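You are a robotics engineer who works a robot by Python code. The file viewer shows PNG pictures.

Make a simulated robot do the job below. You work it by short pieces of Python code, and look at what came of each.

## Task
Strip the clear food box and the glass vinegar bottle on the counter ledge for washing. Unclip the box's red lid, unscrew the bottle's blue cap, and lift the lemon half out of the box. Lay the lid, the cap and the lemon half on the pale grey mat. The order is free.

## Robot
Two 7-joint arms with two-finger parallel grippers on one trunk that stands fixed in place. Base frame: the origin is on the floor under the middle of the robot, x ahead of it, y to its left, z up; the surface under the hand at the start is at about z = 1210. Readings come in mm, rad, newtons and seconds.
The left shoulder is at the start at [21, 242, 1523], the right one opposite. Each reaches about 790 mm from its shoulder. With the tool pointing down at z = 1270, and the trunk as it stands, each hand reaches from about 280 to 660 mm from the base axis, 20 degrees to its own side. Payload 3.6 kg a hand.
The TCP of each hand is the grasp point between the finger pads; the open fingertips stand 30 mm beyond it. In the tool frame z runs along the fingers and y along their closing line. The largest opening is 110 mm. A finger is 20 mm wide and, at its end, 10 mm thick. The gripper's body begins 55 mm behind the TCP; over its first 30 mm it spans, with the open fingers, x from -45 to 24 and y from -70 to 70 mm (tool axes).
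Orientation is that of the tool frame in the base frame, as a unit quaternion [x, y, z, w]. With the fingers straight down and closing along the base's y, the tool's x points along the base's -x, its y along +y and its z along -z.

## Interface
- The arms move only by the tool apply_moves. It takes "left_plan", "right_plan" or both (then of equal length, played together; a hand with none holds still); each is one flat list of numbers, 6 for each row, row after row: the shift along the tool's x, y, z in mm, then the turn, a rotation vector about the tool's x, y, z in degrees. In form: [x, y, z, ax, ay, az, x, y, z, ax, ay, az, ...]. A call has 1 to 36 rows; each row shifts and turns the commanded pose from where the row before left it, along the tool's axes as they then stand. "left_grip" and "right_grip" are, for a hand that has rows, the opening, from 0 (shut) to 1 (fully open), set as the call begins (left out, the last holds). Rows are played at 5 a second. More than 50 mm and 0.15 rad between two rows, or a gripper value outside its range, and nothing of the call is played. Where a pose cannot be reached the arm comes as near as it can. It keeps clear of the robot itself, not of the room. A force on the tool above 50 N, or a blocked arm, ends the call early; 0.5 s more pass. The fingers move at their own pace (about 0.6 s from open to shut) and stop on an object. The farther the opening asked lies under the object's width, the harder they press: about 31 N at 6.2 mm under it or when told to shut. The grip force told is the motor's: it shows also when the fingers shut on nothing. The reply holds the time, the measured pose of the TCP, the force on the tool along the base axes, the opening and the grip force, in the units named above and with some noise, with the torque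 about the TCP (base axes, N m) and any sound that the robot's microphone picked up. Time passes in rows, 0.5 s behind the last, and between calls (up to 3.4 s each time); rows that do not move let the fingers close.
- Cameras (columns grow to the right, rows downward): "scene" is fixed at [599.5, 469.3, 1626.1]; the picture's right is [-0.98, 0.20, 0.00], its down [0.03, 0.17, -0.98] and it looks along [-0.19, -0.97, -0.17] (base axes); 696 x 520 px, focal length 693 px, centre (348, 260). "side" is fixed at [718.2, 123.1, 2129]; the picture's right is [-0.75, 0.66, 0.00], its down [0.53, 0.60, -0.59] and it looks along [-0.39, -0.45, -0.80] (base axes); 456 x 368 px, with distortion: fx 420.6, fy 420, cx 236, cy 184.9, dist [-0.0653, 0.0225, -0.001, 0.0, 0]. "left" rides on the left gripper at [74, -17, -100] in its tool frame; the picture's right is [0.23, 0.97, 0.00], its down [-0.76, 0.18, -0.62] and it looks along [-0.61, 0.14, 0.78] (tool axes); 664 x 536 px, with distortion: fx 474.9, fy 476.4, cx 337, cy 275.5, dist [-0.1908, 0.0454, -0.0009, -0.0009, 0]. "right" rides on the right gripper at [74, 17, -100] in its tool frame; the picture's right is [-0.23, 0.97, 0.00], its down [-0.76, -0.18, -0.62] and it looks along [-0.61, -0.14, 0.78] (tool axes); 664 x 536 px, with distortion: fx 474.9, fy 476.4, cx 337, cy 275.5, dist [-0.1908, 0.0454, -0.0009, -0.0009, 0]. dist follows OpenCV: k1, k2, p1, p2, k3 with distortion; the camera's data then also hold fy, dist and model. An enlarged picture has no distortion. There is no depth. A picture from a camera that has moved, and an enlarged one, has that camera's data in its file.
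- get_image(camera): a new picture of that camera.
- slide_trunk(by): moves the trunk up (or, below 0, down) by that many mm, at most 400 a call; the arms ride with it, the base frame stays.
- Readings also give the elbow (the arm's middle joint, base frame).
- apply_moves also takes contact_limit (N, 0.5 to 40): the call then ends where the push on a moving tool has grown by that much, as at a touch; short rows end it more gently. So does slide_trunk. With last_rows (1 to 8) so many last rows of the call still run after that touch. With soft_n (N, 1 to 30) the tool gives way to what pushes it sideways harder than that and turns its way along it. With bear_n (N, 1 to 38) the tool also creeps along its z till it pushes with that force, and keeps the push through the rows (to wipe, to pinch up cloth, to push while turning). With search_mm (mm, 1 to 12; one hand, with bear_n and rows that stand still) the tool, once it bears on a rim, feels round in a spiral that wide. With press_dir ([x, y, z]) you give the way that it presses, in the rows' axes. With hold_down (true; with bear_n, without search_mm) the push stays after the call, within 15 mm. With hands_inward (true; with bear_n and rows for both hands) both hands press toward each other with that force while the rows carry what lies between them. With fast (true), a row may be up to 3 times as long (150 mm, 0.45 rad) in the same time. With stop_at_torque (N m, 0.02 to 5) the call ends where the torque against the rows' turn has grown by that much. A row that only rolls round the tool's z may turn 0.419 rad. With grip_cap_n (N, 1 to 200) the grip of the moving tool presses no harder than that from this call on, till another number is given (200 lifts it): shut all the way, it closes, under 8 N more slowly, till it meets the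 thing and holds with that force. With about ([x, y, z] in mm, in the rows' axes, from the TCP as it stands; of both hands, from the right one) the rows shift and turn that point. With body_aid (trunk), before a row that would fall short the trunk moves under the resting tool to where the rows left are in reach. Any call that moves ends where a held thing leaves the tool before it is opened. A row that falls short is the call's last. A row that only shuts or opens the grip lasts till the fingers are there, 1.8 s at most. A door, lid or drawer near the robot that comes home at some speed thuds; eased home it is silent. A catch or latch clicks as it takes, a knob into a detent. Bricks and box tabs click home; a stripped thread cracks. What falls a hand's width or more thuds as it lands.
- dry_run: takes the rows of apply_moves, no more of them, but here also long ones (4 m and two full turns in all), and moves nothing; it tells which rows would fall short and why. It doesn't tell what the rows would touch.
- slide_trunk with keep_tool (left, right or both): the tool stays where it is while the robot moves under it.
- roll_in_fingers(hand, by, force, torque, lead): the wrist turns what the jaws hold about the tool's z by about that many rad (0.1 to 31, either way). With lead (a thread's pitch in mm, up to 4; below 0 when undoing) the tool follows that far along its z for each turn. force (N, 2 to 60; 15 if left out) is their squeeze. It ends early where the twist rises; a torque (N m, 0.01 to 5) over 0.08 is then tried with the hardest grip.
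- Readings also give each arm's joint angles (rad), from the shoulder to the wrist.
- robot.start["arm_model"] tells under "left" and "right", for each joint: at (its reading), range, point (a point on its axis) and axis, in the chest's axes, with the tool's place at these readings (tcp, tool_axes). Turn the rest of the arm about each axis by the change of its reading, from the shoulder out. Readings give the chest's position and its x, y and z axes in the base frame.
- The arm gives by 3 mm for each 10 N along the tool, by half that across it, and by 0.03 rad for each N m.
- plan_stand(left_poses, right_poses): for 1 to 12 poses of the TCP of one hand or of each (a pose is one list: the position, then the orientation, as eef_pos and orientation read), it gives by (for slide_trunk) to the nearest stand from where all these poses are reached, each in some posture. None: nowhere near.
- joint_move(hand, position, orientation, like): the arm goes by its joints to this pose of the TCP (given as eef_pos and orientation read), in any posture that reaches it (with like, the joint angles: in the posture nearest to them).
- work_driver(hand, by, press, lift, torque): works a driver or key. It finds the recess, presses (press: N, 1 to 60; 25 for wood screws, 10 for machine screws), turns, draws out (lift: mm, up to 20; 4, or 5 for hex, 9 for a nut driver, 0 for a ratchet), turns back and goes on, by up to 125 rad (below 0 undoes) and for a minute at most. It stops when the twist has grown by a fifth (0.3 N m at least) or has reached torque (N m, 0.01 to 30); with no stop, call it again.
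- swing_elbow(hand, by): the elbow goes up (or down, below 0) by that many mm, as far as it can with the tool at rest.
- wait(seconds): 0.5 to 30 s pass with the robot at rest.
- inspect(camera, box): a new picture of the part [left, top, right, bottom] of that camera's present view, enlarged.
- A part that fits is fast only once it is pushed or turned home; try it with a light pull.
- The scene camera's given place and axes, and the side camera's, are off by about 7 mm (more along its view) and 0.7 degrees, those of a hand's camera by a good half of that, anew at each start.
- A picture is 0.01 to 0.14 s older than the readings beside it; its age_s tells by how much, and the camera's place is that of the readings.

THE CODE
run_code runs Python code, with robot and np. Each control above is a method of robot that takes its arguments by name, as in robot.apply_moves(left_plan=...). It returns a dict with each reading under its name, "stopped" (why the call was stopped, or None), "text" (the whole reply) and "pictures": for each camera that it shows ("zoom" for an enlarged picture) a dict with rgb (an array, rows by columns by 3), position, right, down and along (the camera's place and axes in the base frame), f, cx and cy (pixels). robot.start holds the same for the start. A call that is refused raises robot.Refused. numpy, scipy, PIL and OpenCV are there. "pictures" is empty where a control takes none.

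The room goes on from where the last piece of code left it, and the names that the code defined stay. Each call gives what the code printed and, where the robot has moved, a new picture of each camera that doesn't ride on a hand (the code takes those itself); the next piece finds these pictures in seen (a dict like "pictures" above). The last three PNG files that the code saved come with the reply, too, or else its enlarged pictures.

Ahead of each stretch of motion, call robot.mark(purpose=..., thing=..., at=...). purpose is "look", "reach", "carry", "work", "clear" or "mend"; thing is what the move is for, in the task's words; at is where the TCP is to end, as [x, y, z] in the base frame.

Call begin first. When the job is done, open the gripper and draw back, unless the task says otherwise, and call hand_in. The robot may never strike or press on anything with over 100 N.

Request:
begin()

```text
The code runs in /workdir/runs/start0.
t: 0.0
left_eef_pos: [284.8, -13.1, 1632.2]
left_orientation: [-0.001, 1.0, -0.001, 0.0]
left_force: [0.6, 0.1, -0.2]
left_wrist_torque: [0.01, 0.02, -0.01]
left_width: 109.9
left_gripper_force: 0.1
left_joint angles: [2.328, 0.159, -1.449, 1.534, -1.623, 2.248, -2.435]
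left_elbow: [244.9, 264.2, 1739.5]
right_eef_pos: [332.8, -401.2, 1583.9]
right_orientation: [0.001, 1.0, 0.0, 0.001]
right_force: [-0.2, -0.2, 0.1]
right_wrist_torque: [0.0, 0.02, -0.01]
right_width: 109.9
right_gripper_force: 0.1
right_joint angles: [-0.175, 2.101, 0.607, 1.747, -1.803, 2.292, 2.773]
right_elbow: [76.6, -501.5, 1688.6]
trunk travel left (down, up): [-636.0, 127.0]
chest position: [2.9, -0.1, 1522.8]
chest axes: [[1.0, 0.0, -0.0041], [0.0, 1.0, 0.0002], [0.0041, -0.0002, 1.0]]
at 0 s; pictures: scene, side
```

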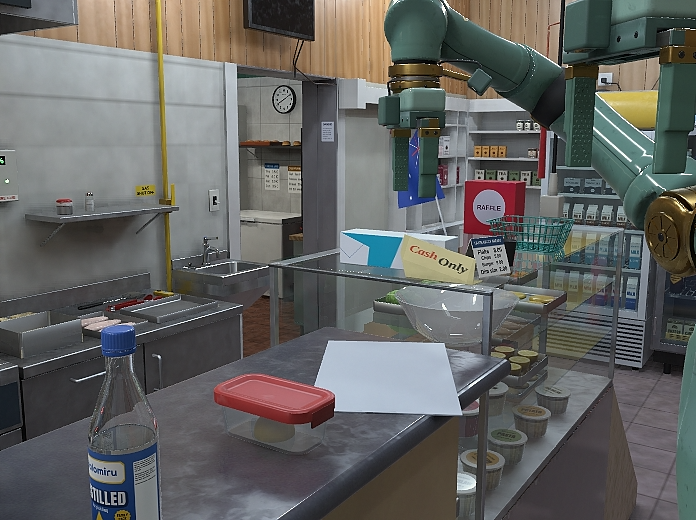

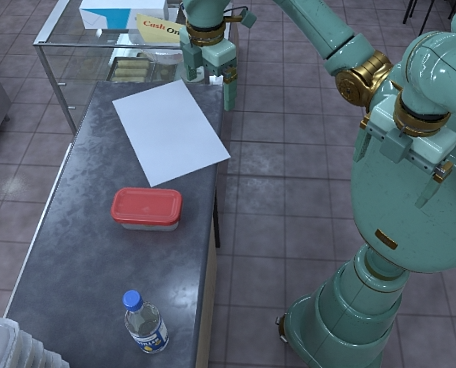

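```python
from PIL import Image
import cv2
print(robot.start.keys())
for k,v in robot.start['pictures'].items():
    print(k,{a:b for a,b in v.items() if a!='rgb'})
print(robot.start['arm_model'])
def save(p,name):
    Image.fromarray(p['rgb']).save(name)
r=robot.inspect(camera='scene',box=[190,350,360,470]); zb=r['pictures']['zoom']; save(zb,'a.png'); print({a:b for a,b in zb.items() if a!='rgb'},zb['rgb'].shape)
r=robot.inspect(camera='side',box=[95,170,195,245]); zb2=r['pictures']['zoom']; save(zb2,'b.png'); print({a:b for a,b in zb2.items() if a!='rgb'},zb2['rgb'].shape)
r=robot.inspect(camera='scene',box=[30,310,230,520]); zv=r['pictures']['zoom']; save(zv,'c.png')
```

```text
dict_keys(['stopped', 'text', 't', 'left_eef_pos', 'left_orientation', 'left_force', 'left_wrist_torque', 'left_width', 'left_gripper_force', 'left_joint angles', 'left_elbow', 'right_eef_pos', 'right_orientation', 'right_force', 'right_wrist_torque', 'right_width', 'right_gripper_force', 'right_joint angles', 'right_elbow', 'trunk travel left (down, up)', 'chest position', 'chest axes', 'pictures', 'arm_model'])
scene {'position': array([ 599.5,  469.3, 1626.1]), 'right': array([-0.9807,  0.1954,  0.    ]), 'down': array([ 0.034 ,  0.1705, -0.9848]), 'along': array([-0.1924, -0.9658, -0.1738]), 'f': 692.9, 'cx': 348.0, 'cy': 260.0, 'age_s': 0.119}
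right {'position': array([ 257.4, -384. , 1685.1]), 'right': array([ 2.274e-01,  9.738e-01, -2.000e-04]), 'down': array([ 0.7598, -0.1773,  0.6255]), 'along': array([ 0.6091, -0.1424, -0.7802]), 'f': 474.9, 'cx': 337.0, 'cy': 275.5, 'fy': 476.4, 'dist': array([-0.1908,  0.0454, -0.0009, -0.0009,  0.    ]), 'model': 'radial', 'age_s': 0.041}
left {'position': array([ 211. ,  -29.6, 1731.7]), 'right': array([-0.2278,  0.9737, -0.0013]), 'down': array([0.7621, 0.1792, 0.6222]), 'along': array([ 0.6061,  0.1407, -0.7828]), 'f': 474.9, 'cx': 337.0, 'cy': 275.5, 'fy': 476.4, 'dist': array([-0.1908,  0.0454, -0.0009, -0.0009,  0.    ]), 'model': 'radial', 'age_s': 0.051}
side {'position': array([ 718.2,  123.1, 2129. ]), 'right': array([-0.7507,  0.6606,  0.    ]), 'down': array([ 0.5312,  0.6037, -0.5945]), 'along': array([-0.3927, -0.4463, -0.8041]), 'f': 420.6, 'cx': 236.0, 'cy': 184.9, 'fy': 420.0, 'dist': array([-0.0653,  0.0225, -0.001 ,  0.    ,  0.    ]), 'model': 'radial', 'age_s': 0.119}
{'left': {'at': [2.32757, 0.15952, -1.44827, 1.53414, -1.62368, 2.24868, -2.43543], 'range': [[-1.15192, 2.96706], [-0.40143, 2.56563], [-2.56563, 2.56563], [0.03491, 2.51327], [-2.86234, 2.86234], [-2.86234, 2.86234], [-3.00197, 3.00197]], 'point': [[19.6, 174.0, 0.2], [19.6, 242.0, 0.2], [86.7, 256.9, 63.7], [244.4, 263.0, 217.5], [270.5, 179.0, 257.5], [281.6, -11.6, 301.0], [281.8, -11.7, 246.0]], 'axis': [[0.0, -1.0, 0.0002], [-0.6868, 0.0001, 0.7269], [-0.7176, -0.159, -0.678], [0.6958, -0.1209, -0.708], [-0.0569, 0.9734, -0.2221], [0.5589, 0.6608, 0.501], [-0.0037, 0.0019, 1.0]], 'slides': [False, False, False, False, False, False, False], 'tcp': [282.3, -12.0, 111.0], 'tool_axes': [[-1.0, -0.0018, -0.0037], [-0.0018, 1.0, -0.0019], [0.0037, -0.0019, -1.0]]}, 'right': {'at': [-0.17523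, 2.10173, 0.6072, 1.74638, -1.80362, 2.29127, 2.77368], 'range': [[-1.15192, 2.96706], [-0.40143, 2.56563], [-2.56563, 2.56563], [0.03491, 2.51327], [-2.86234, 2.86234], [-2.86234, 2.86234], [-3.00197, 3.00197]], 'point': [[19.6, -173.4, 0.3], [19.6, -241.4, 0.3], [27.8, -322.1, 47.0], [73.1, -502.0, 165.9], [160.0, -485.2, 204.9], [329.4, -400.0, 253.7], [329.7, -400.0, 198.7]], 'axis': [[0.0, -1.0, 0.0002], [-0.9847, 0.0, 0.174], [0.0881, -0.8623, 0.4987], [-0.4386, 0.4159, 0.7966], [0.8652, 0.4351, 0.2492], [0.3156, 0.8074, -0.4985], [0.0054, -0.0001, -1.0]], 'slides': [False, False, False, False, False, False, False], 'tcp': [330.4, -400.0, 63.7], 'tool_axes': [[-1.0, 0.0018, -0.0054], [0.0018, 1.0, -0.0001], [0.0054, -0.0001, -1.0]]}}
{'position': array([ 599.5,  469.3, 1626.1]), 'right': array([-0.9807,  0.1954,  0.    ]), 'down': array([ 0.034 ,  0.1705, -0.9848]), 'along': array([-0.1924, -0.9658, -0.1738]), 'f': 2836.8, 'cx': 646.9, 'cy': -354.1, 'age_s': 0.119} (520, 696, 3)
{'position': array([ 718.2,  123.1, 2129. ]), 'right': array([-0.7507,  0.6606,  0.    ]), 'down': array([ 0.5312,  0.6037, -0.5945]), 'along': array([-0.3927, -0.4463, -0.8041]), 'f': 1895.0, 'cx': 640.8, 'cy': 83.0, 'age_s': 0.119} (373, 456, 3)
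at 0 s; pictures: a.png, b.png, c.png
```

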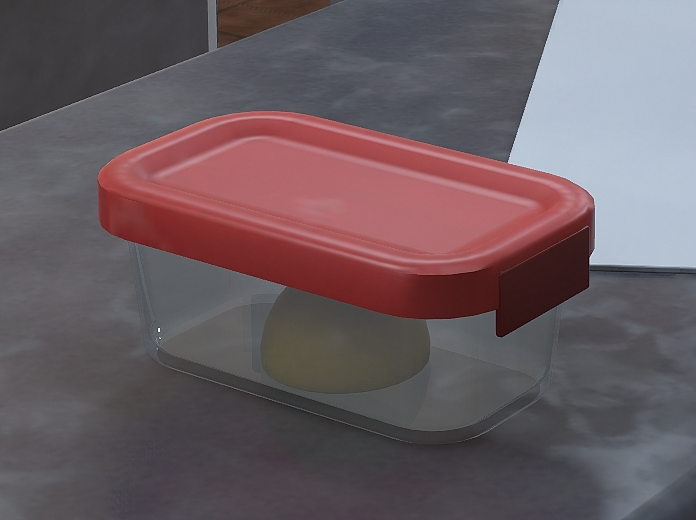

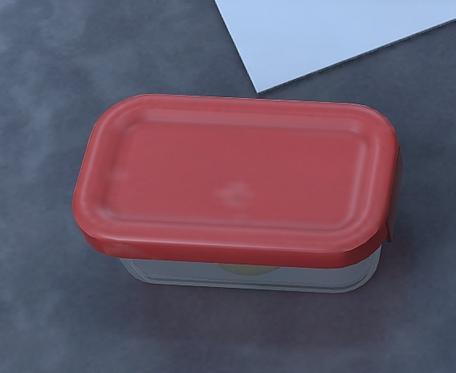

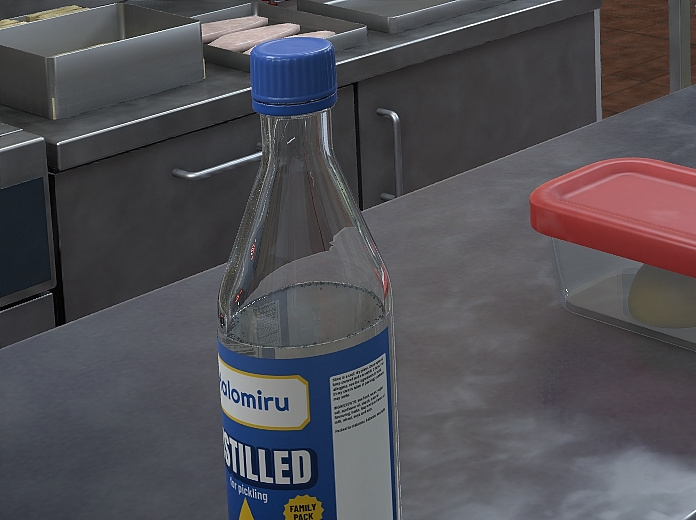

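```python
L0=robot.get_image(camera='left')['pictures']['left']; R0=robot.get_image(camera='right')['pictures']['right']
save(L0,'a.png'); save(R0,'b.png')
r=robot.inspect(camera='side',box=[100,275,200,368]); zv2=r['pictures']['zoom']; save(zv2,'c.png')
```

```text
at 0 s; pictures: a.png, b.png, c.png
```

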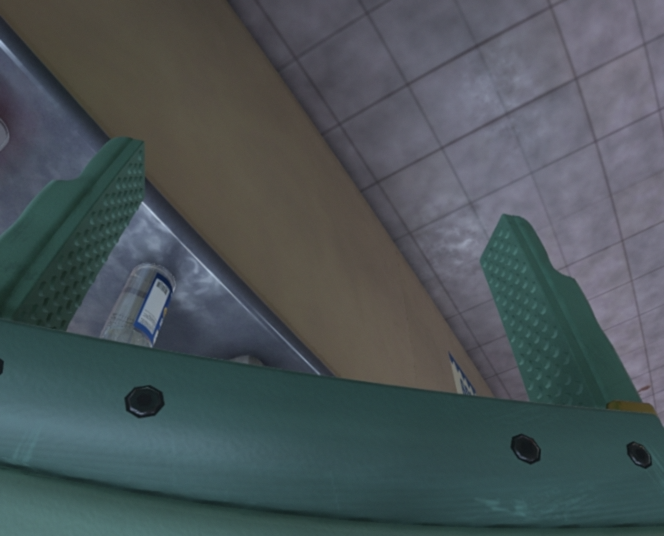

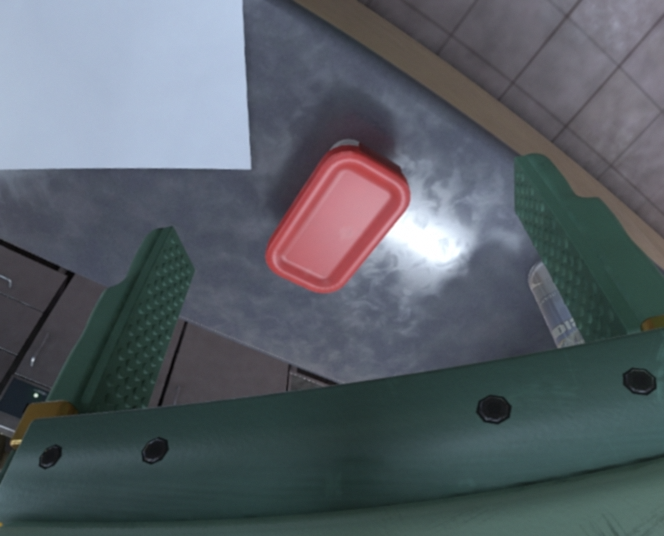

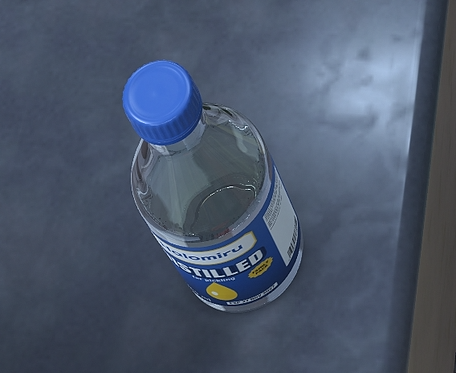

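```python
from scipy.spatial.transform import Rotation as Rot
def ray(p,u,v):
    f=p['f']; fy=p.get('fy',f)
    if 'dist' in p and p['dist'] is not None:
        K=np.array([[f,0,p['cx']],[0,fy,p['cy']],[0,0,1.]])
        x,y=cv2.undistortPoints(np.array([[[u,v]]],float),K,np.array(p['dist'],float))[0,0]
    else:
        x=(u-p['cx'])/f; y=(v-p['cy'])/fy
    d=x*np.array(p['right'])+y*np.array(p['down'])+np.array(p['along'])
    return np.array(p['position'],float), d/np.linalg.norm(d)
def onz(p,u,v,z):
    o,d=ray(p,u,v); return o+d*(z-o[2])/d[2]
def proj(p,P):
    P=np.atleast_2d(np.array(P,float))-np.array(p['position'])
    X=P@np.array(p['right']);Y=P@np.array(p['down']);Z=P@np.array(p['along'])
    x=X/Z;y=Y/Z; f=p['f']; fy=p.get('fy',f)
    if 'dist' in p and p['dist'] is not None:
        k1,k2,p1,p2,k3=p['dist']; r2=x*x+y*y; s=1+k1*r2+k2*r2**2+k3*r2**3
        x,y=x*s+2*p1*x*y+p2*(r2+2*x*x), y*s+p1*(r2+2*y*y)+2*p2*x*y
    return np.stack([f*x+p['cx'],fy*y+p['cy']],1)
def tri(*obs):
    A=np.zeros((3,3));b=np.zeros(3); rs=[]
    for p,u,v in obs:
        o,d=ray(p,u,v); M=np.eye(3)-np.outer(d,d); A+=M;b+=M@o; rs.append((o,M))
    X=np.linalg.solve(A,b)
    return X,[round(float(np.linalg.norm(M@(X-o))),1) for o,M in rs]
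S0=robot.start['pictures']['scene']; D0=robot.start['pictures']['side']
zr=robot.inspect(camera='right',box=[240,125,440,305])['pictures']['zoom']; save(zr,'a.png')
z1=robot.inspect(camera='scene',box=[290,380,350,440])['pictures']['zoom']; save(z1,'b.png')
z2=robot.inspect(camera='scene',box=[200,370,260,440])['pictures']['zoom']; save(z2,'c.png')
print(zr['rgb'].shape,z1['rgb'].shape)
print('mat near corner',tri((S0,461.5,415),(D0,230,157)))
print('mat corner box',tri((R0,251,169),(zb2,258,93)))
print('mat far corners',tri((S0,329,341),(D0,112,101)),tri((S0,444,343),(D0,181,80)))
print('cap top',tri((zv,293,47),(zv2,158,91)))
```

```text
(536, 664, 3) (520, 696, 3)
mat near corner (array([ 229.44376895, -468.47168531, 1215.98581853]), [8.6, 8.6])
mat corner box (array([ 452.53935562, -522.30524784, 1227.44030466]), [1.4, 1.4])
mat far corners (array([ 358.76909848, -895.16678479, 1214.35979956]), [9.4, 9.4]) (array([ 132.77913091, -828.86971406, 1216.4150515 ]), [8.7, 8.7])
cap top (array([ 681.90253402, -190.42756914, 1450.30119232]), [6.2, 6.2])
at 0 s; pictures: a.png, b.png, c.png
```

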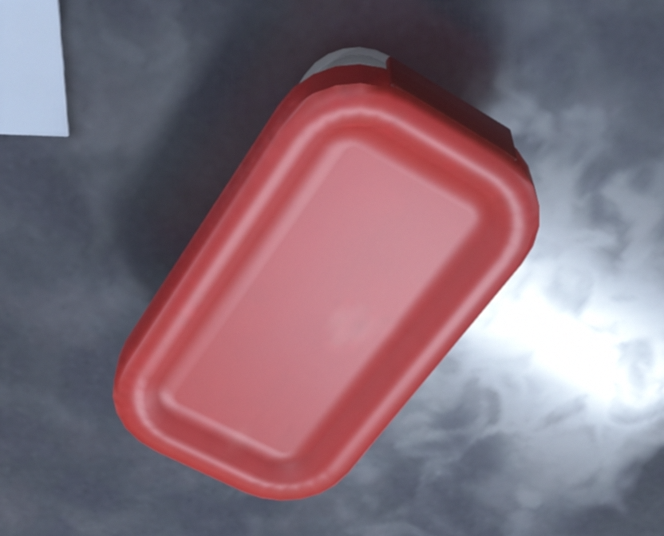

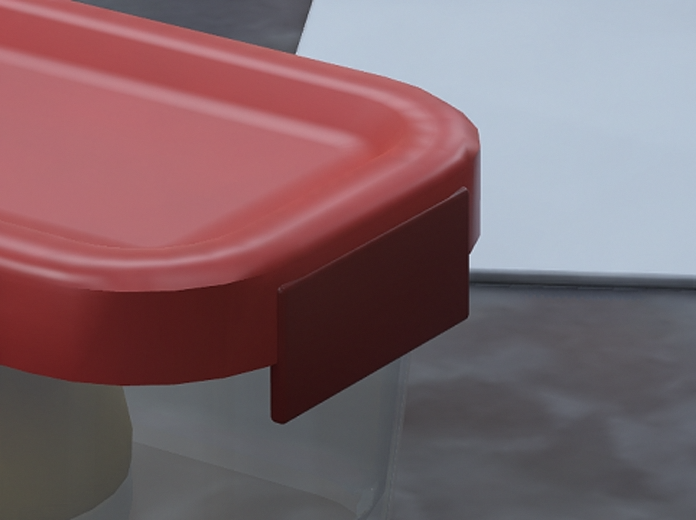

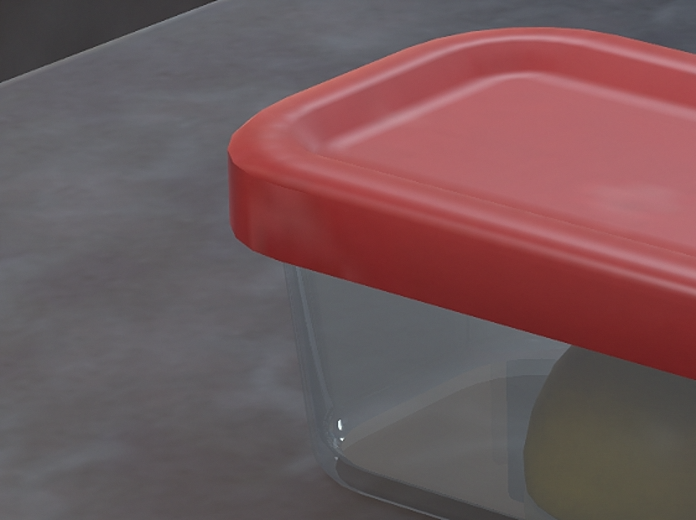

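```python
def Z(cam,box,name=None):
    p=robot.inspect(camera=cam,box=[int(b) for b in box])['pictures']['zoom']; p['cam']=cam
    if name: save(p,name)
    return p
def pose(r,h):
    return np.array(r[h+'_eef_pos'],float), Rot.from_quat(r[h+'_orientation']).as_matrix()
def draw(p,pts,name,col=(255,255,0),lines=None,scale=1):
    im=np.ascontiguousarray(p['rgb'].copy())
    if scale!=1: im=cv2.resize(im,None,fx=scale,fy=scale,interpolation=cv2.INTER_CUBIC)
    if pts is not None:
        for u,v in proj(p,pts):
            cv2.drawMarker(im,(int(round(u*scale)),int(round(v*scale))),col,cv2.MARKER_CROSS,9,1)
    if lines is not None:
        for l in lines:
            q=(proj(p,l)*scale*16).round().astype(np.int32)
            cv2.polylines(im,[q],False,col,1,cv2.LINE_AA,4)
    Image.fromarray(im).save(name)
def tips(r,h):
    P,R=pose(r,h); w=r[h+'_width']/2
    return [P+R@np.array([sx*7,sy*w,30]) for sy in(-1,1) for sx in(-1,1)]
g1=Z('scene',[360,125,476,212]); draw(g1,tips(robot.start,'right'),'a.png')
g2=Z('scene',[555,90,696,195]); draw(g2,tips(robot.start,'left'),'b.png')
g3=Z('side',[165,50,255,122]); draw(g3,tips(robot.start,'right'),'c.png',scale=2)
```

```text
at 0 s; pictures: a.png, b.png, c.png
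```

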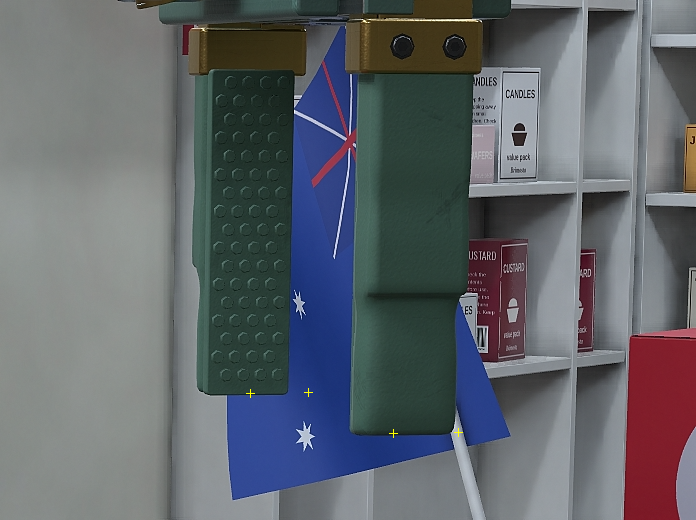

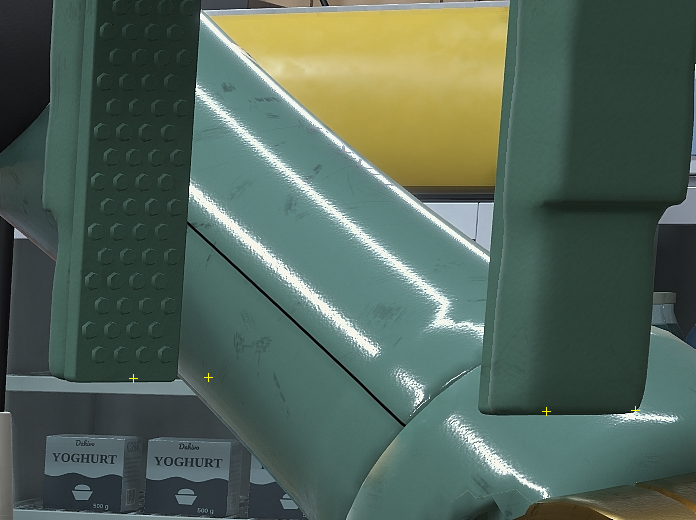

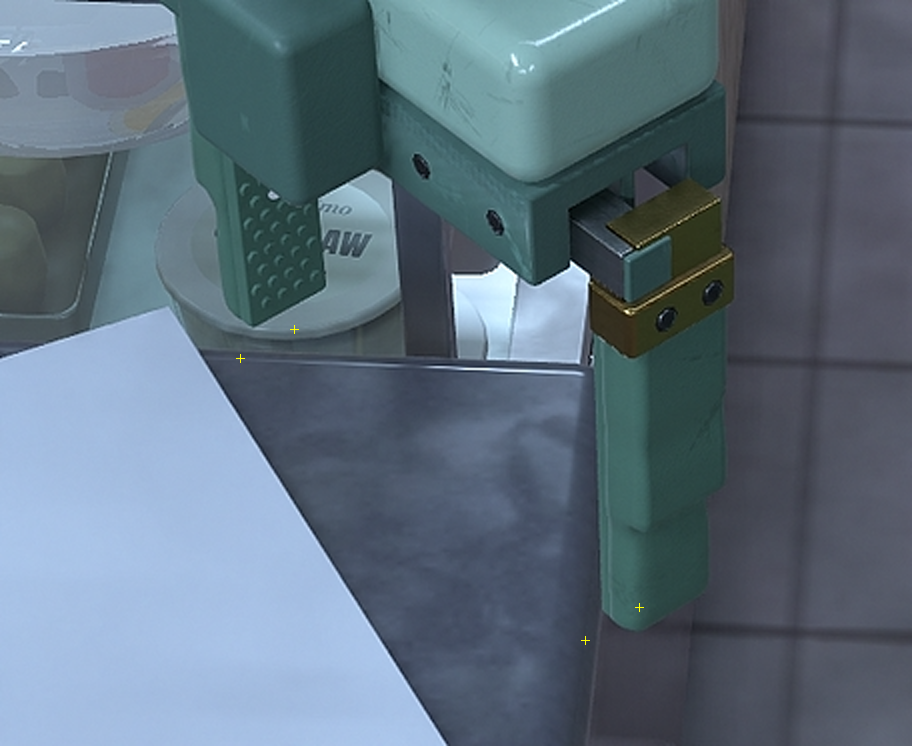

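```python
def tips(r,h):
    P,R=pose(r,h); w=r[h+'_width']/2
    return [P+R@np.array([sx*10,sy*w,30]) for sy in(-1,1) for sx in(-1,1)]
g4=Z('side',[345,120,456,220]); draw(g4,tips(robot.start,'left'),'a.png',scale=2)
draw(R0,tips(robot.start,'right'),'b.png',scale=2)
draw(L0,tips(robot.start,'left'),'c.png',scale=2)
```

```text
at 0 s; pictures: a.png, b.png, c.png
```

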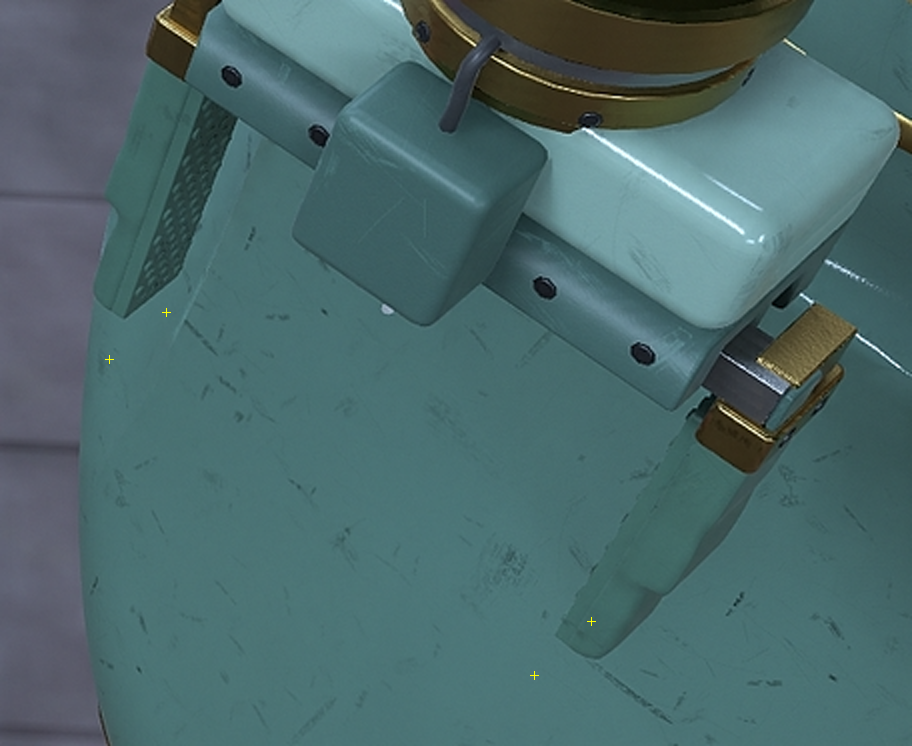

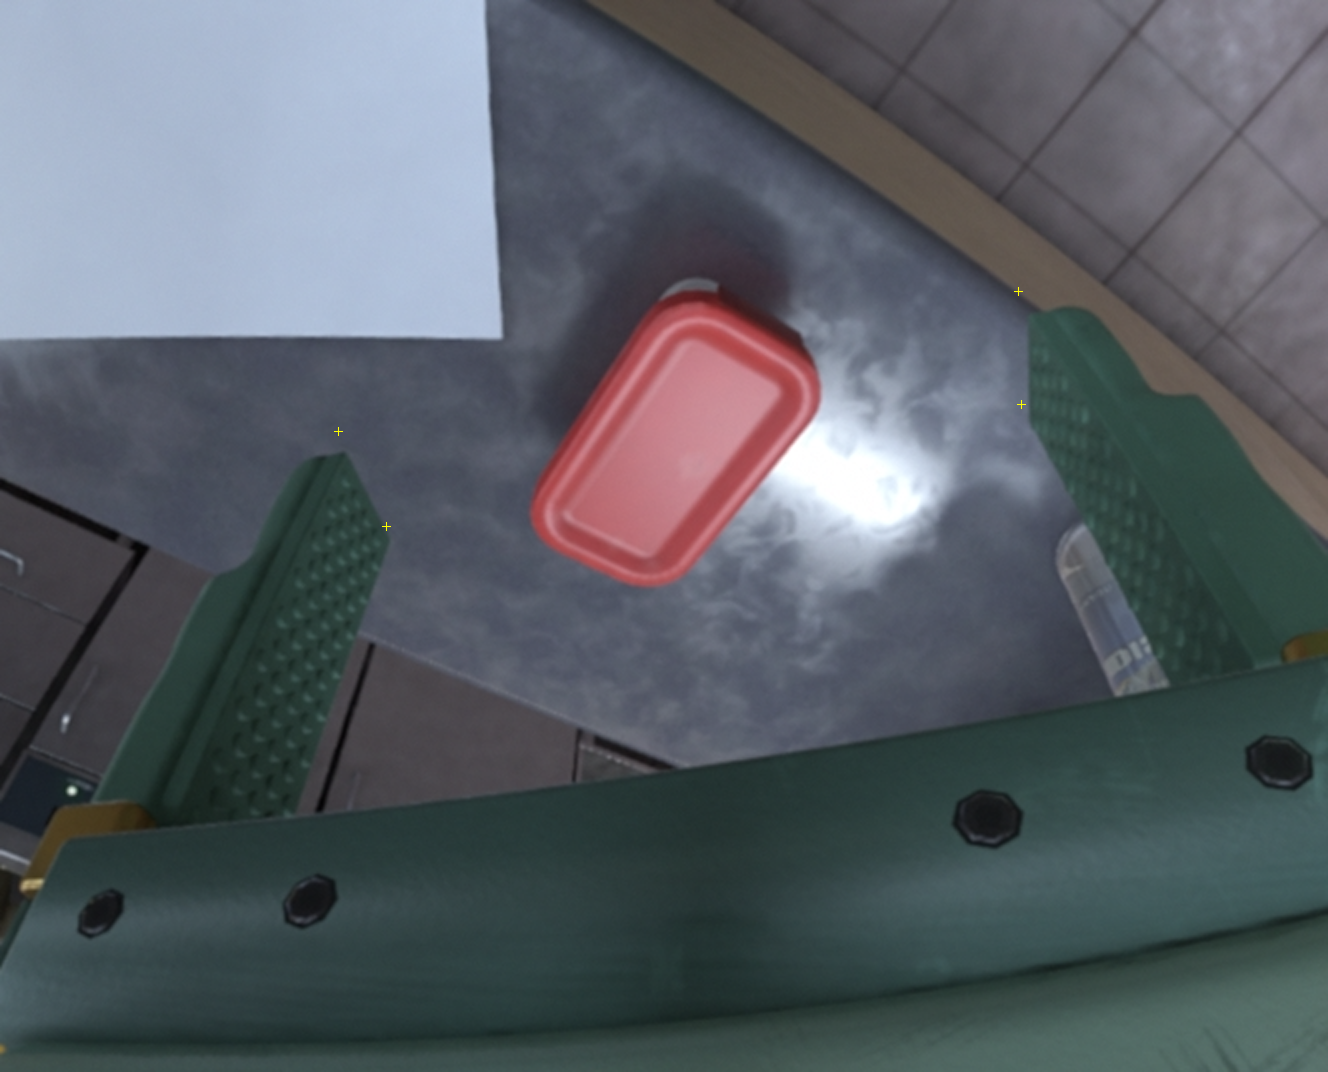

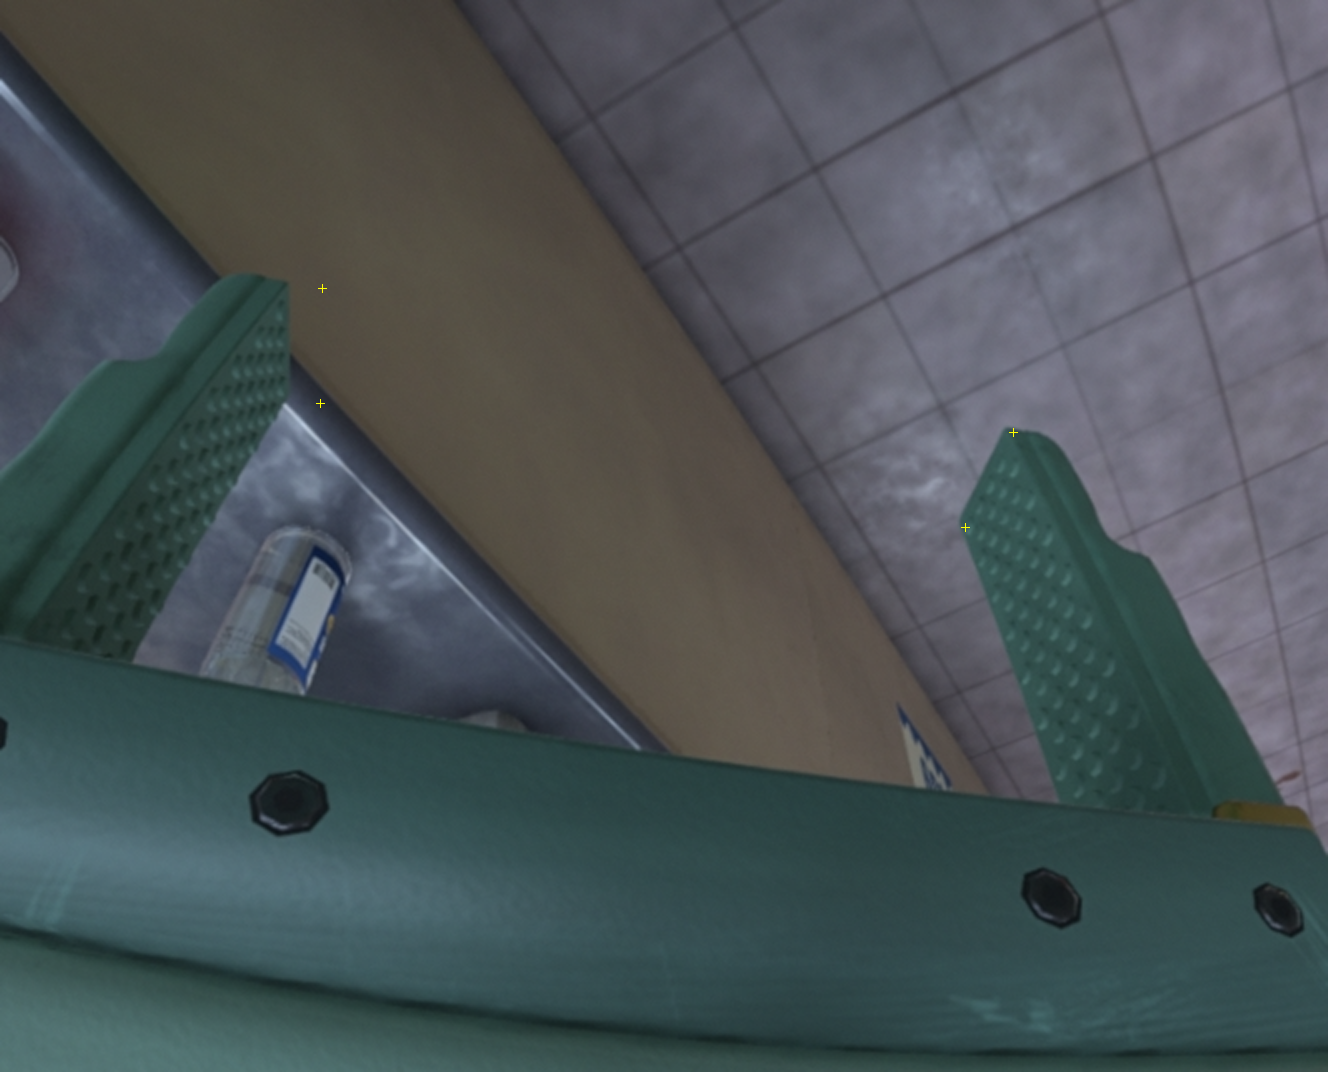

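```python
m1=Z('scene',[300,320,474,450],'a.png')
m2=Z('side',[100,72,245,192]); draw(m2,None,'b.png',scale=2)
m3=Z('side',[105,178,190,240]); draw(m3,None,'c.png',scale=2)
```

```text
at 0 s; pictures: a.png, b.png, c.png
```

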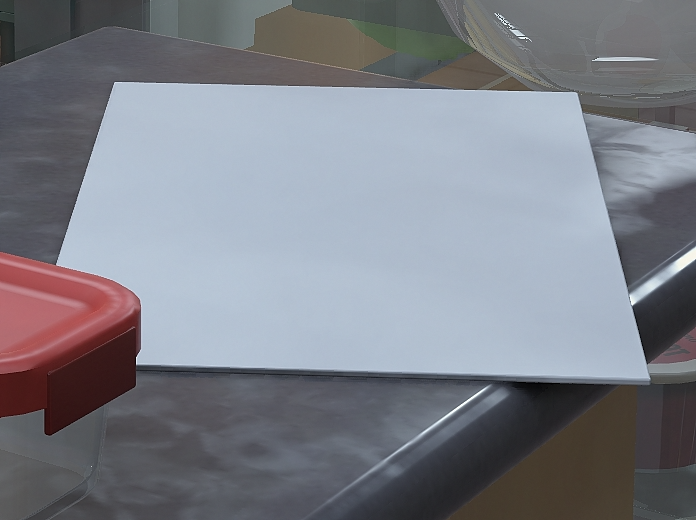

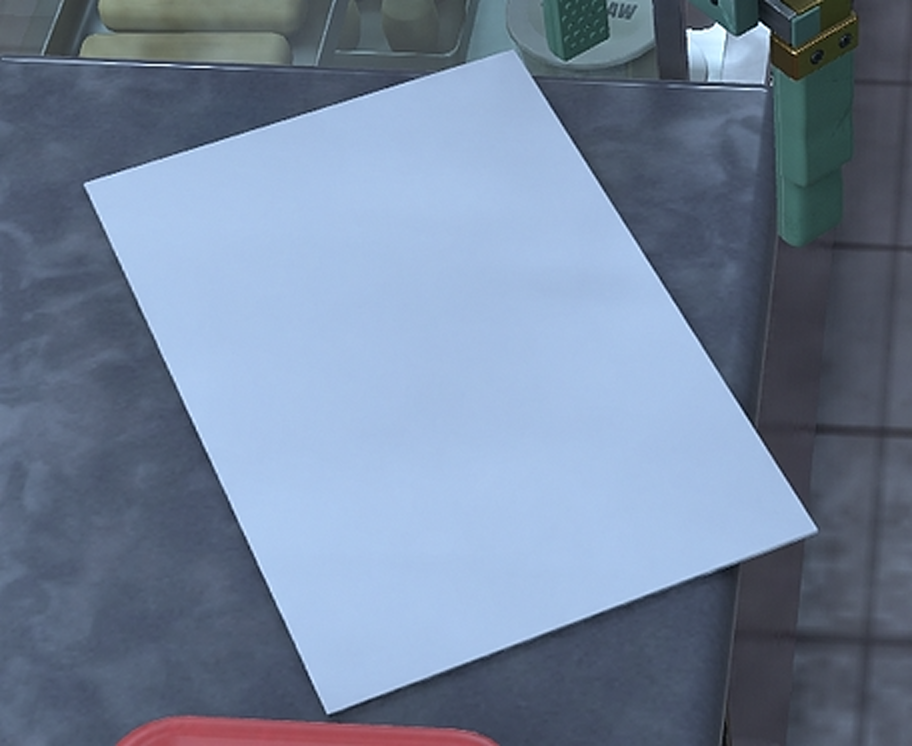

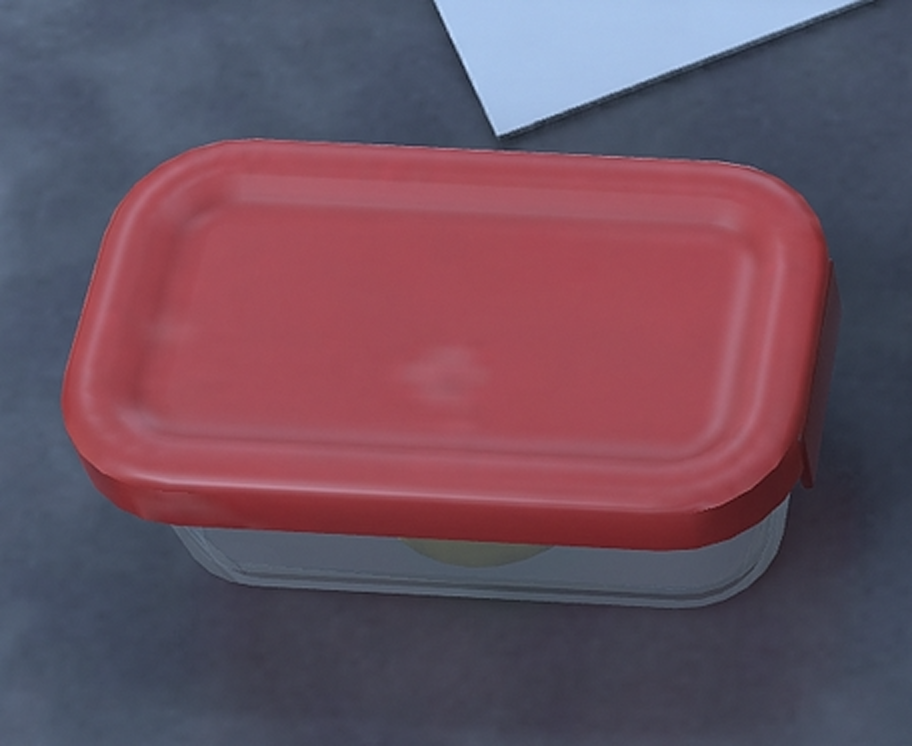

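```python
from scipy.optimize import least_squares
for p,c in((S0,'scene'),(D0,'side'),(zb,'scene'),(zb2,'side'),(zv,'scene'),(zv2,'side'),(zr,'right'),(z1,'scene'),(z2,'scene'),(R0,'right'),(L0,'left')): p['cam']=c
CAL={c:np.zeros(6) for c in('scene','side','right','left')}
def cor(p,cal=None):
    c=(cal or CAL)[p['cam']]
    M=np.stack([p['right'],p['down'],p['along']],1)
    U,_,Vt=np.linalg.svd(M); M=U@Vt
    M2=M@Rot.from_rotvec(c[3:]).as_matrix()
    q=dict(p); q['position']=np.array(p['position'])+M@c[:3]; q['right'],q['down'],q['along']=M2.T
    return q
def T(r,h,v):
    P,R=pose(r,h); return P+R@np.array(v,float)
st=robot.start
def tool_from_cam(p):
    # tool pose that belongs to a hand picture
    s=1 if p['cam']=='right' else -1
    p0=robot.start['pictures'][p['cam']]; P0,Rt0=pose(robot.start,p['cam'])
    M0=np.stack([p0['right'],p0['down'],p0['along']],1); Mt=Rt0.T@M0; ct=Rt0.T@(p0['position']-P0)
    M=np.stack([p['right'],p['down'],p['along']],1); Rt=M@np.linalg.inv(Mt)
    return np.array(p['position'])-Rt@ct,Rt,ct
print(tool_from_cam(R0)[2],tool_from_cam(L0)[2])
def TC(p,v):
    P,R,_=tool_from_cam(p); return P+R@np.array(v,float)
known=[(g1,T(st,'right',(0,-55,30)),246.5,394,.6),(g1,T(st,'right',(0,60,30)),402.5,434,.6),
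(g2,T(st,'left',(0,-55,30)),126,381,.6),(g2,T(st,'left',(0,60,30)),560,413,.6),
(g3,T(st,'right',(-10,-55,30)),125,163.5,.7),(g3,T(st,'right',(10,-55,30)),163,144,.7),(g3,T(st,'right',(-10,55,30)),301.5,306,.8),
(g4,T(st,'left',(-10,-55,30)),62.5,159.5,.7),(g4,T(st,'left',(10,-55,30)),90,136,.7),(g4,T(st,'left',(-10,55,30)),277.5,318,.7)]
for v,u,w in(((9.7,-55,30),345,451),((-9.7,-55,30),391,540),((9.7,55,30),1028,313),((-9.7,55,30),1029,420)): known.append((R0,TC(R0,v),u/2,w/2,.35))
for v,u,w in(((9.7,-55,30),289,281),((-9.7,-55,30),288,393),((9.7,55,30),1006,427),((-9.7,55,30),960,520)): known.append((L0,TC(L0,v),u/2,w/2,.35))
feat={'mA':[(m1,650,379),(m2,409,265)],'mB':[(m1,577,93),(m2,256.5,25)],'mC':[(m1,114,82),(m2,41.5,91.5)],
'mD':[(m2,164.5,357),(m3,249.5,68),(zr,69,135)],
'tbp':[(z1,279,424),(zr,511,131),(m3,406,244)],'tbm':[(z1,469,317),(zr,389,56),(m3,421.5,160)],
'ttm':[(z1,467,187),(m3,415.5,130)],'cap':[(zv,293,47),(zv2,158,91)]}
def bundle(extra=None):
    global CAL,FX
    cams=list(CAL); names=list(feat)
    X0=[tri(*[(cor(p),u,v) for p,u,v in feat[n]])[0] for n in names]
    x0=np.concatenate([np.concatenate([CAL[c] for c in cams]),np.ravel(X0)])
    def perp(q,u,v,X):
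        o,d=ray(q,u,v); e=(X-o)-d*((X-o)@d); return [e@q['right'],e@q['down']]
    def res(x):
        cal={c:x[6*i:6*i+6] for i,c in enumerate(cams)}; X=dict(zip(names,x[24:].reshape(-1,3))); out=[]
        for c in cams:
            s=1 if c in('scene','side') else .6
            out+=list(cal[c][:3]/(np.array([5,5,8])*s))+list(cal[c][3:]/(np.radians(.55)*s))
        for p,P,u,v,sg in known: out+=list(np.array(perp(cor(p,cal),u,v,P))/sg)
        for n in names:
            for p,u,v in feat[n]: out+=list(np.array(perp(cor(p,cal),u,v,X[n]))/.7)
        A,B,C,D=[X[k] for k in('mA','mB','mC','mD')]
        zs=np.array([A[2],B[2],C[2],D[2]]); out+=list((zs-zs.mean())/.3); out+=list((A+C-B-D)[:2]/.5)
        out.append((np.linalg.norm(A-C)-np.linalg.norm(B-D))/.5); out.append((zs.mean()-1213)/5)
        if extra: out+=list(extra(X,cal))
        return np.array(out)
    s=least_squares(res,x0,x_scale=np.r_[np.tile([1,1,1,.002,.002,.002],4),np.ones(3*len(names))])
    CAL={c:s.x[6*i:6*i+6] for i,c in enumerate(cams)}; FX=dict(zip(names,s.x[24:].reshape(-1,3)))
    print('cost',s.cost,len(s.fun),'max',np.abs(s.fun).max(),np.abs(s.fun).argmax())
    for c in cams: print(c,CAL[c][:3].round(1),np.degrees(CAL[c][3:]).round(2))
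    for n in names: print(n,FX[n].round(1))
np.set_printoptions(suppress=True,precision=3,linewidth=160)
bundle()
```

```text
[  75.23169874   17.0493683  -101.3506317 ] [ 73.83305133 -16.5513339  -99.46694867]
cost 15.95188043034558 106 max 1.7996542834041784 89
scene [ 0.5  3.1 -7.9] [ 0.13  0.38 -0.22]
side [-4.1  6.5 -3.1] [-0.1  -0.06  0.18]
right [-1.8 -3.   0.1] [-0.04  0.21 -0.04]
left [2.7 0.2 5.3] [-0.1   0.05  0.14]
mA [ 227.2 -464.8 1212. ]
mB [ 127.8 -830.6 1211.9]
mC [ 358.3 -893.2 1212. ]
mD [ 457.6 -527.4 1212. ]
tbp [ 472.7 -369.1 1251.1]
tbm [ 437.9 -403.4 1250.3]
ttm [ 437.8 -403.9 1272.6]
cap [ 685.2 -190.9 1445.7]
at 0 s; pictures: none, as the robot has not moved
```

```python
for i in range(3):
    r=robot.get_image(camera='right'); print(r.keys(), r['pictures']['right']['position'], r['pictures']['right']['along'])
print(r['text'])
def frame(zdir,ydir):
    z=np.array(zdir,float); z/=np.linalg.norm(z); y=np.array(ydir,float); y-=z*(y@z); y/=np.linalg.norm(y); return np.stack([np.cross(y,z),y,z],1)
def pq(P,R): return [float(a) for a in P]+[float(a) for a in Rot.from_matrix(R).as_quat()]
Rd=frame([0,0,-1],[0,1,0])
print(robot.plan_stand(right_poses=[pq([685,-191,1455],Rd)])['text'])
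d=np.array([685-21,-191-242,0.]); print(np.linalg.norm(d)); d/=np.linalg.norm(d)
Rl=frame(d,np.cross(d,[0,0,1])); print(Rl)
for back in(0,10,20):
    print(back,robot.plan_stand(left_poses=[pq(np.array([685,-191,1300])-back*d,Rl)])['text'])
```

```text
dict_keys(['stopped', 'text', 'taken', 'pictures']) [ 257.4 -384.  1685.1] [ 0.609 -0.142 -0.78 ]
dict_keys(['stopped', 'text', 'taken', 'pictures']) [ 257.4 -384.  1685.1] [ 0.609 -0.142 -0.78 ]
dict_keys(['stopped', 'text', 'taken', 'pictures']) [ 257.4 -384.  1685.1] [ 0.609 -0.142 -0.78 ]
taken
by: None
792.7073861141954
[[ 0.    -0.546  0.838]
 [ 0.    -0.838 -0.546]
 [ 1.     0.     0.   ]]
0 by: -400.0
10 by: -300.0
20 by: -300.0
at 0 s; pictures: scene, side
```

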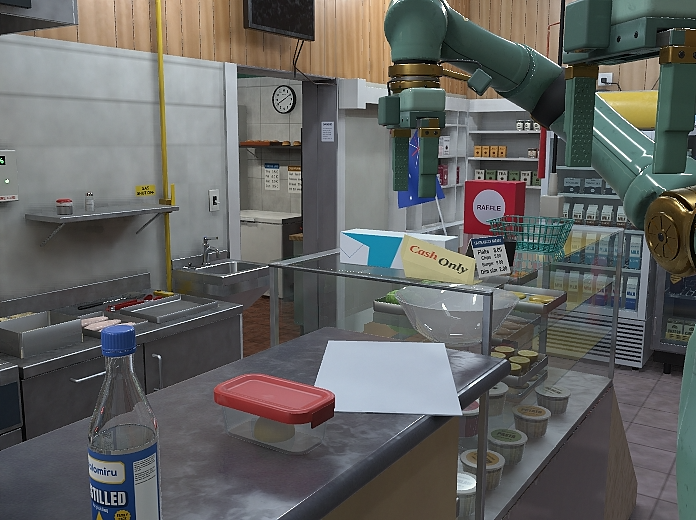

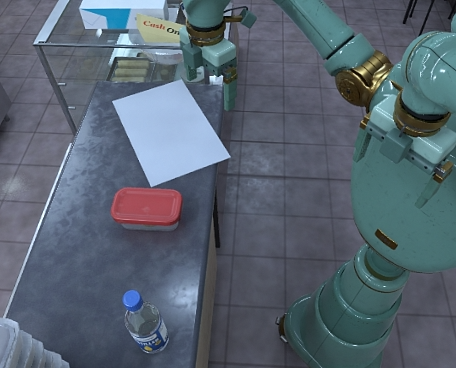

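```python
import time
t=time.time()
Rf=frame([1,0,0],[0,-1,0])
for z in(1650,1523,1400,1300,1200,1100,1000):
    row=[]
    for x in(780,800,810,820,840,870,900,950):
        r=robot.plan_stand(left_poses=[pq([x,242,z],Rf)]); row.append((x,r['by']))
        if r['by'] is None: break
    print(z,row,round(time.time()-t))
    if time.time()-t>100: break
```

```text
1650 [(780, 100.0), (800, None)] 0
1523 [(780, 0.0), (800, None)] 1
1400 [(780, -200.0), (800, None)] 1
1300 [(780, -400.0), (800, -400.0), (810, -400.0), (820, -400.0), (840, None)] 2
1200 [(780, -500.0), (800, -500.0), (810, -500.0), (820, -500.0), (840, -500.0), (870, -500.0), (900, None)] 4
1100 [(780, -500.0), (800, -500.0), (810, -600.0), (820, -600.0), (840, -600.0), (870, -600.0), (900, -600.0), (950, None)] 5
1000 [(780, -500.0), (800, -500.0), (810, -500.0), (820, -600.0), (840, -600.0), (870, -600.0), (900, -600.0), (950, None)] 7
at 0 s; pictures: scene, side
```

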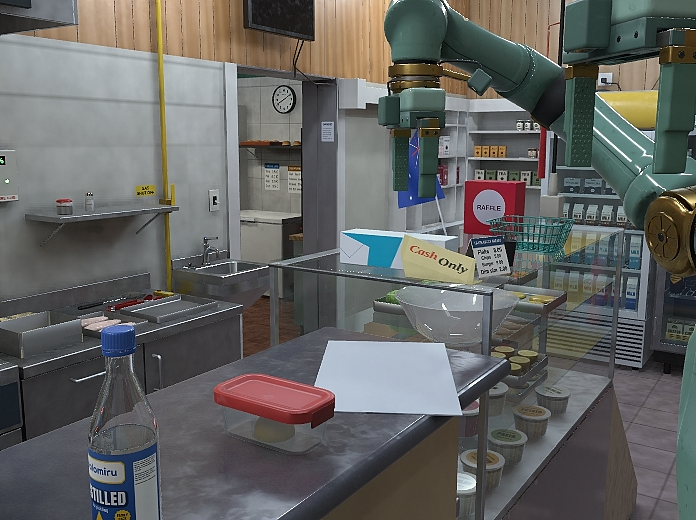

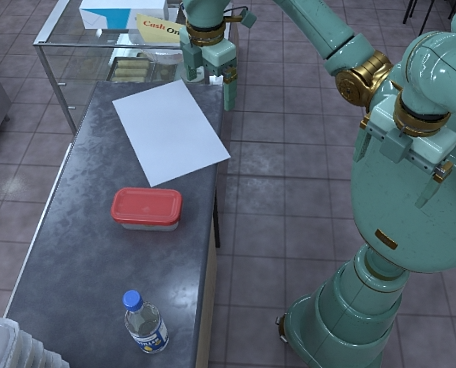

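```python
def tool_from_cam(p):
    s=1 if p['cam']=='right' else -1
    ct=np.array([74.,17.*s,-100.])
    al=np.array([-0.608,-0.142*s,0.7812]); rt=np.array([-0.2275*s,0.9738,0]); al/=np.linalg.norm(al); rt-=al*(rt@al); rt/=np.linalg.norm(rt)
    Mt=np.stack([rt,np.cross(al,rt),al],1)
    M=np.stack([p['right'],p['down'],p['along']],1); Rt=M@Mt.T
    return np.array(p['position'])-Rt@ct,Rt,ct
for p in(R0,L0):
    P,R,_=tool_from_cam(p); print(P,Rot.from_matrix(R).as_quat(),pose(st,p['cam'])[0],st[p['cam']+'_orientation'])
print(st['right_eef_pos'],st['right_orientation'])
def redmask(p):
    a=p['rgb'].astype(float); r,g,b=a[...,0],a[...,1],a[...,2]
    m=((r-np.maximum(g,b))>0.16*r+6).astype(np.uint8)
    m=cv2.morphologyEx(m,cv2.MORPH_OPEN,np.ones((3,3)))
    cs,_=cv2.findContours(m,cv2.RETR_EXTERNAL,cv2.CHAIN_APPROX_NONE); return max(cs,key=cv2.contourArea)[:,0,:]
for p,n in((zb,'a.png'),(m3,'b.png'),(zr,'c.png')):
    c=redmask(p); im=p['rgb'].copy(); im[c[:,1],c[:,0]]=(0,255,0); Image.fromarray(im).save(n)
im=cv2.resize(m3['rgb'][60:270,15:130],None,fx=5,fy=5,interpolation=cv2.INTER_CUBIC); Image.fromarray(im).save('b.png')
```

```text
[ 331.545 -401.052 1585.217] [-0.     1.    -0.     0.001] [ 332.8 -401.2 1583.9] [0.001, 1.0, 0.0, 0.001]
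[ 284.761  -12.767 1631.501] [-0.     1.    -0.001 -0.001] [ 284.8  -13.1 1632.2] [-0.001, 1.0, -0.001, 0.0]
[332.8, -401.2, 1583.9] [0.001, 1.0, 0.0, 0.001]
at 0 s; pictures: a.png, c.png, b.png
```

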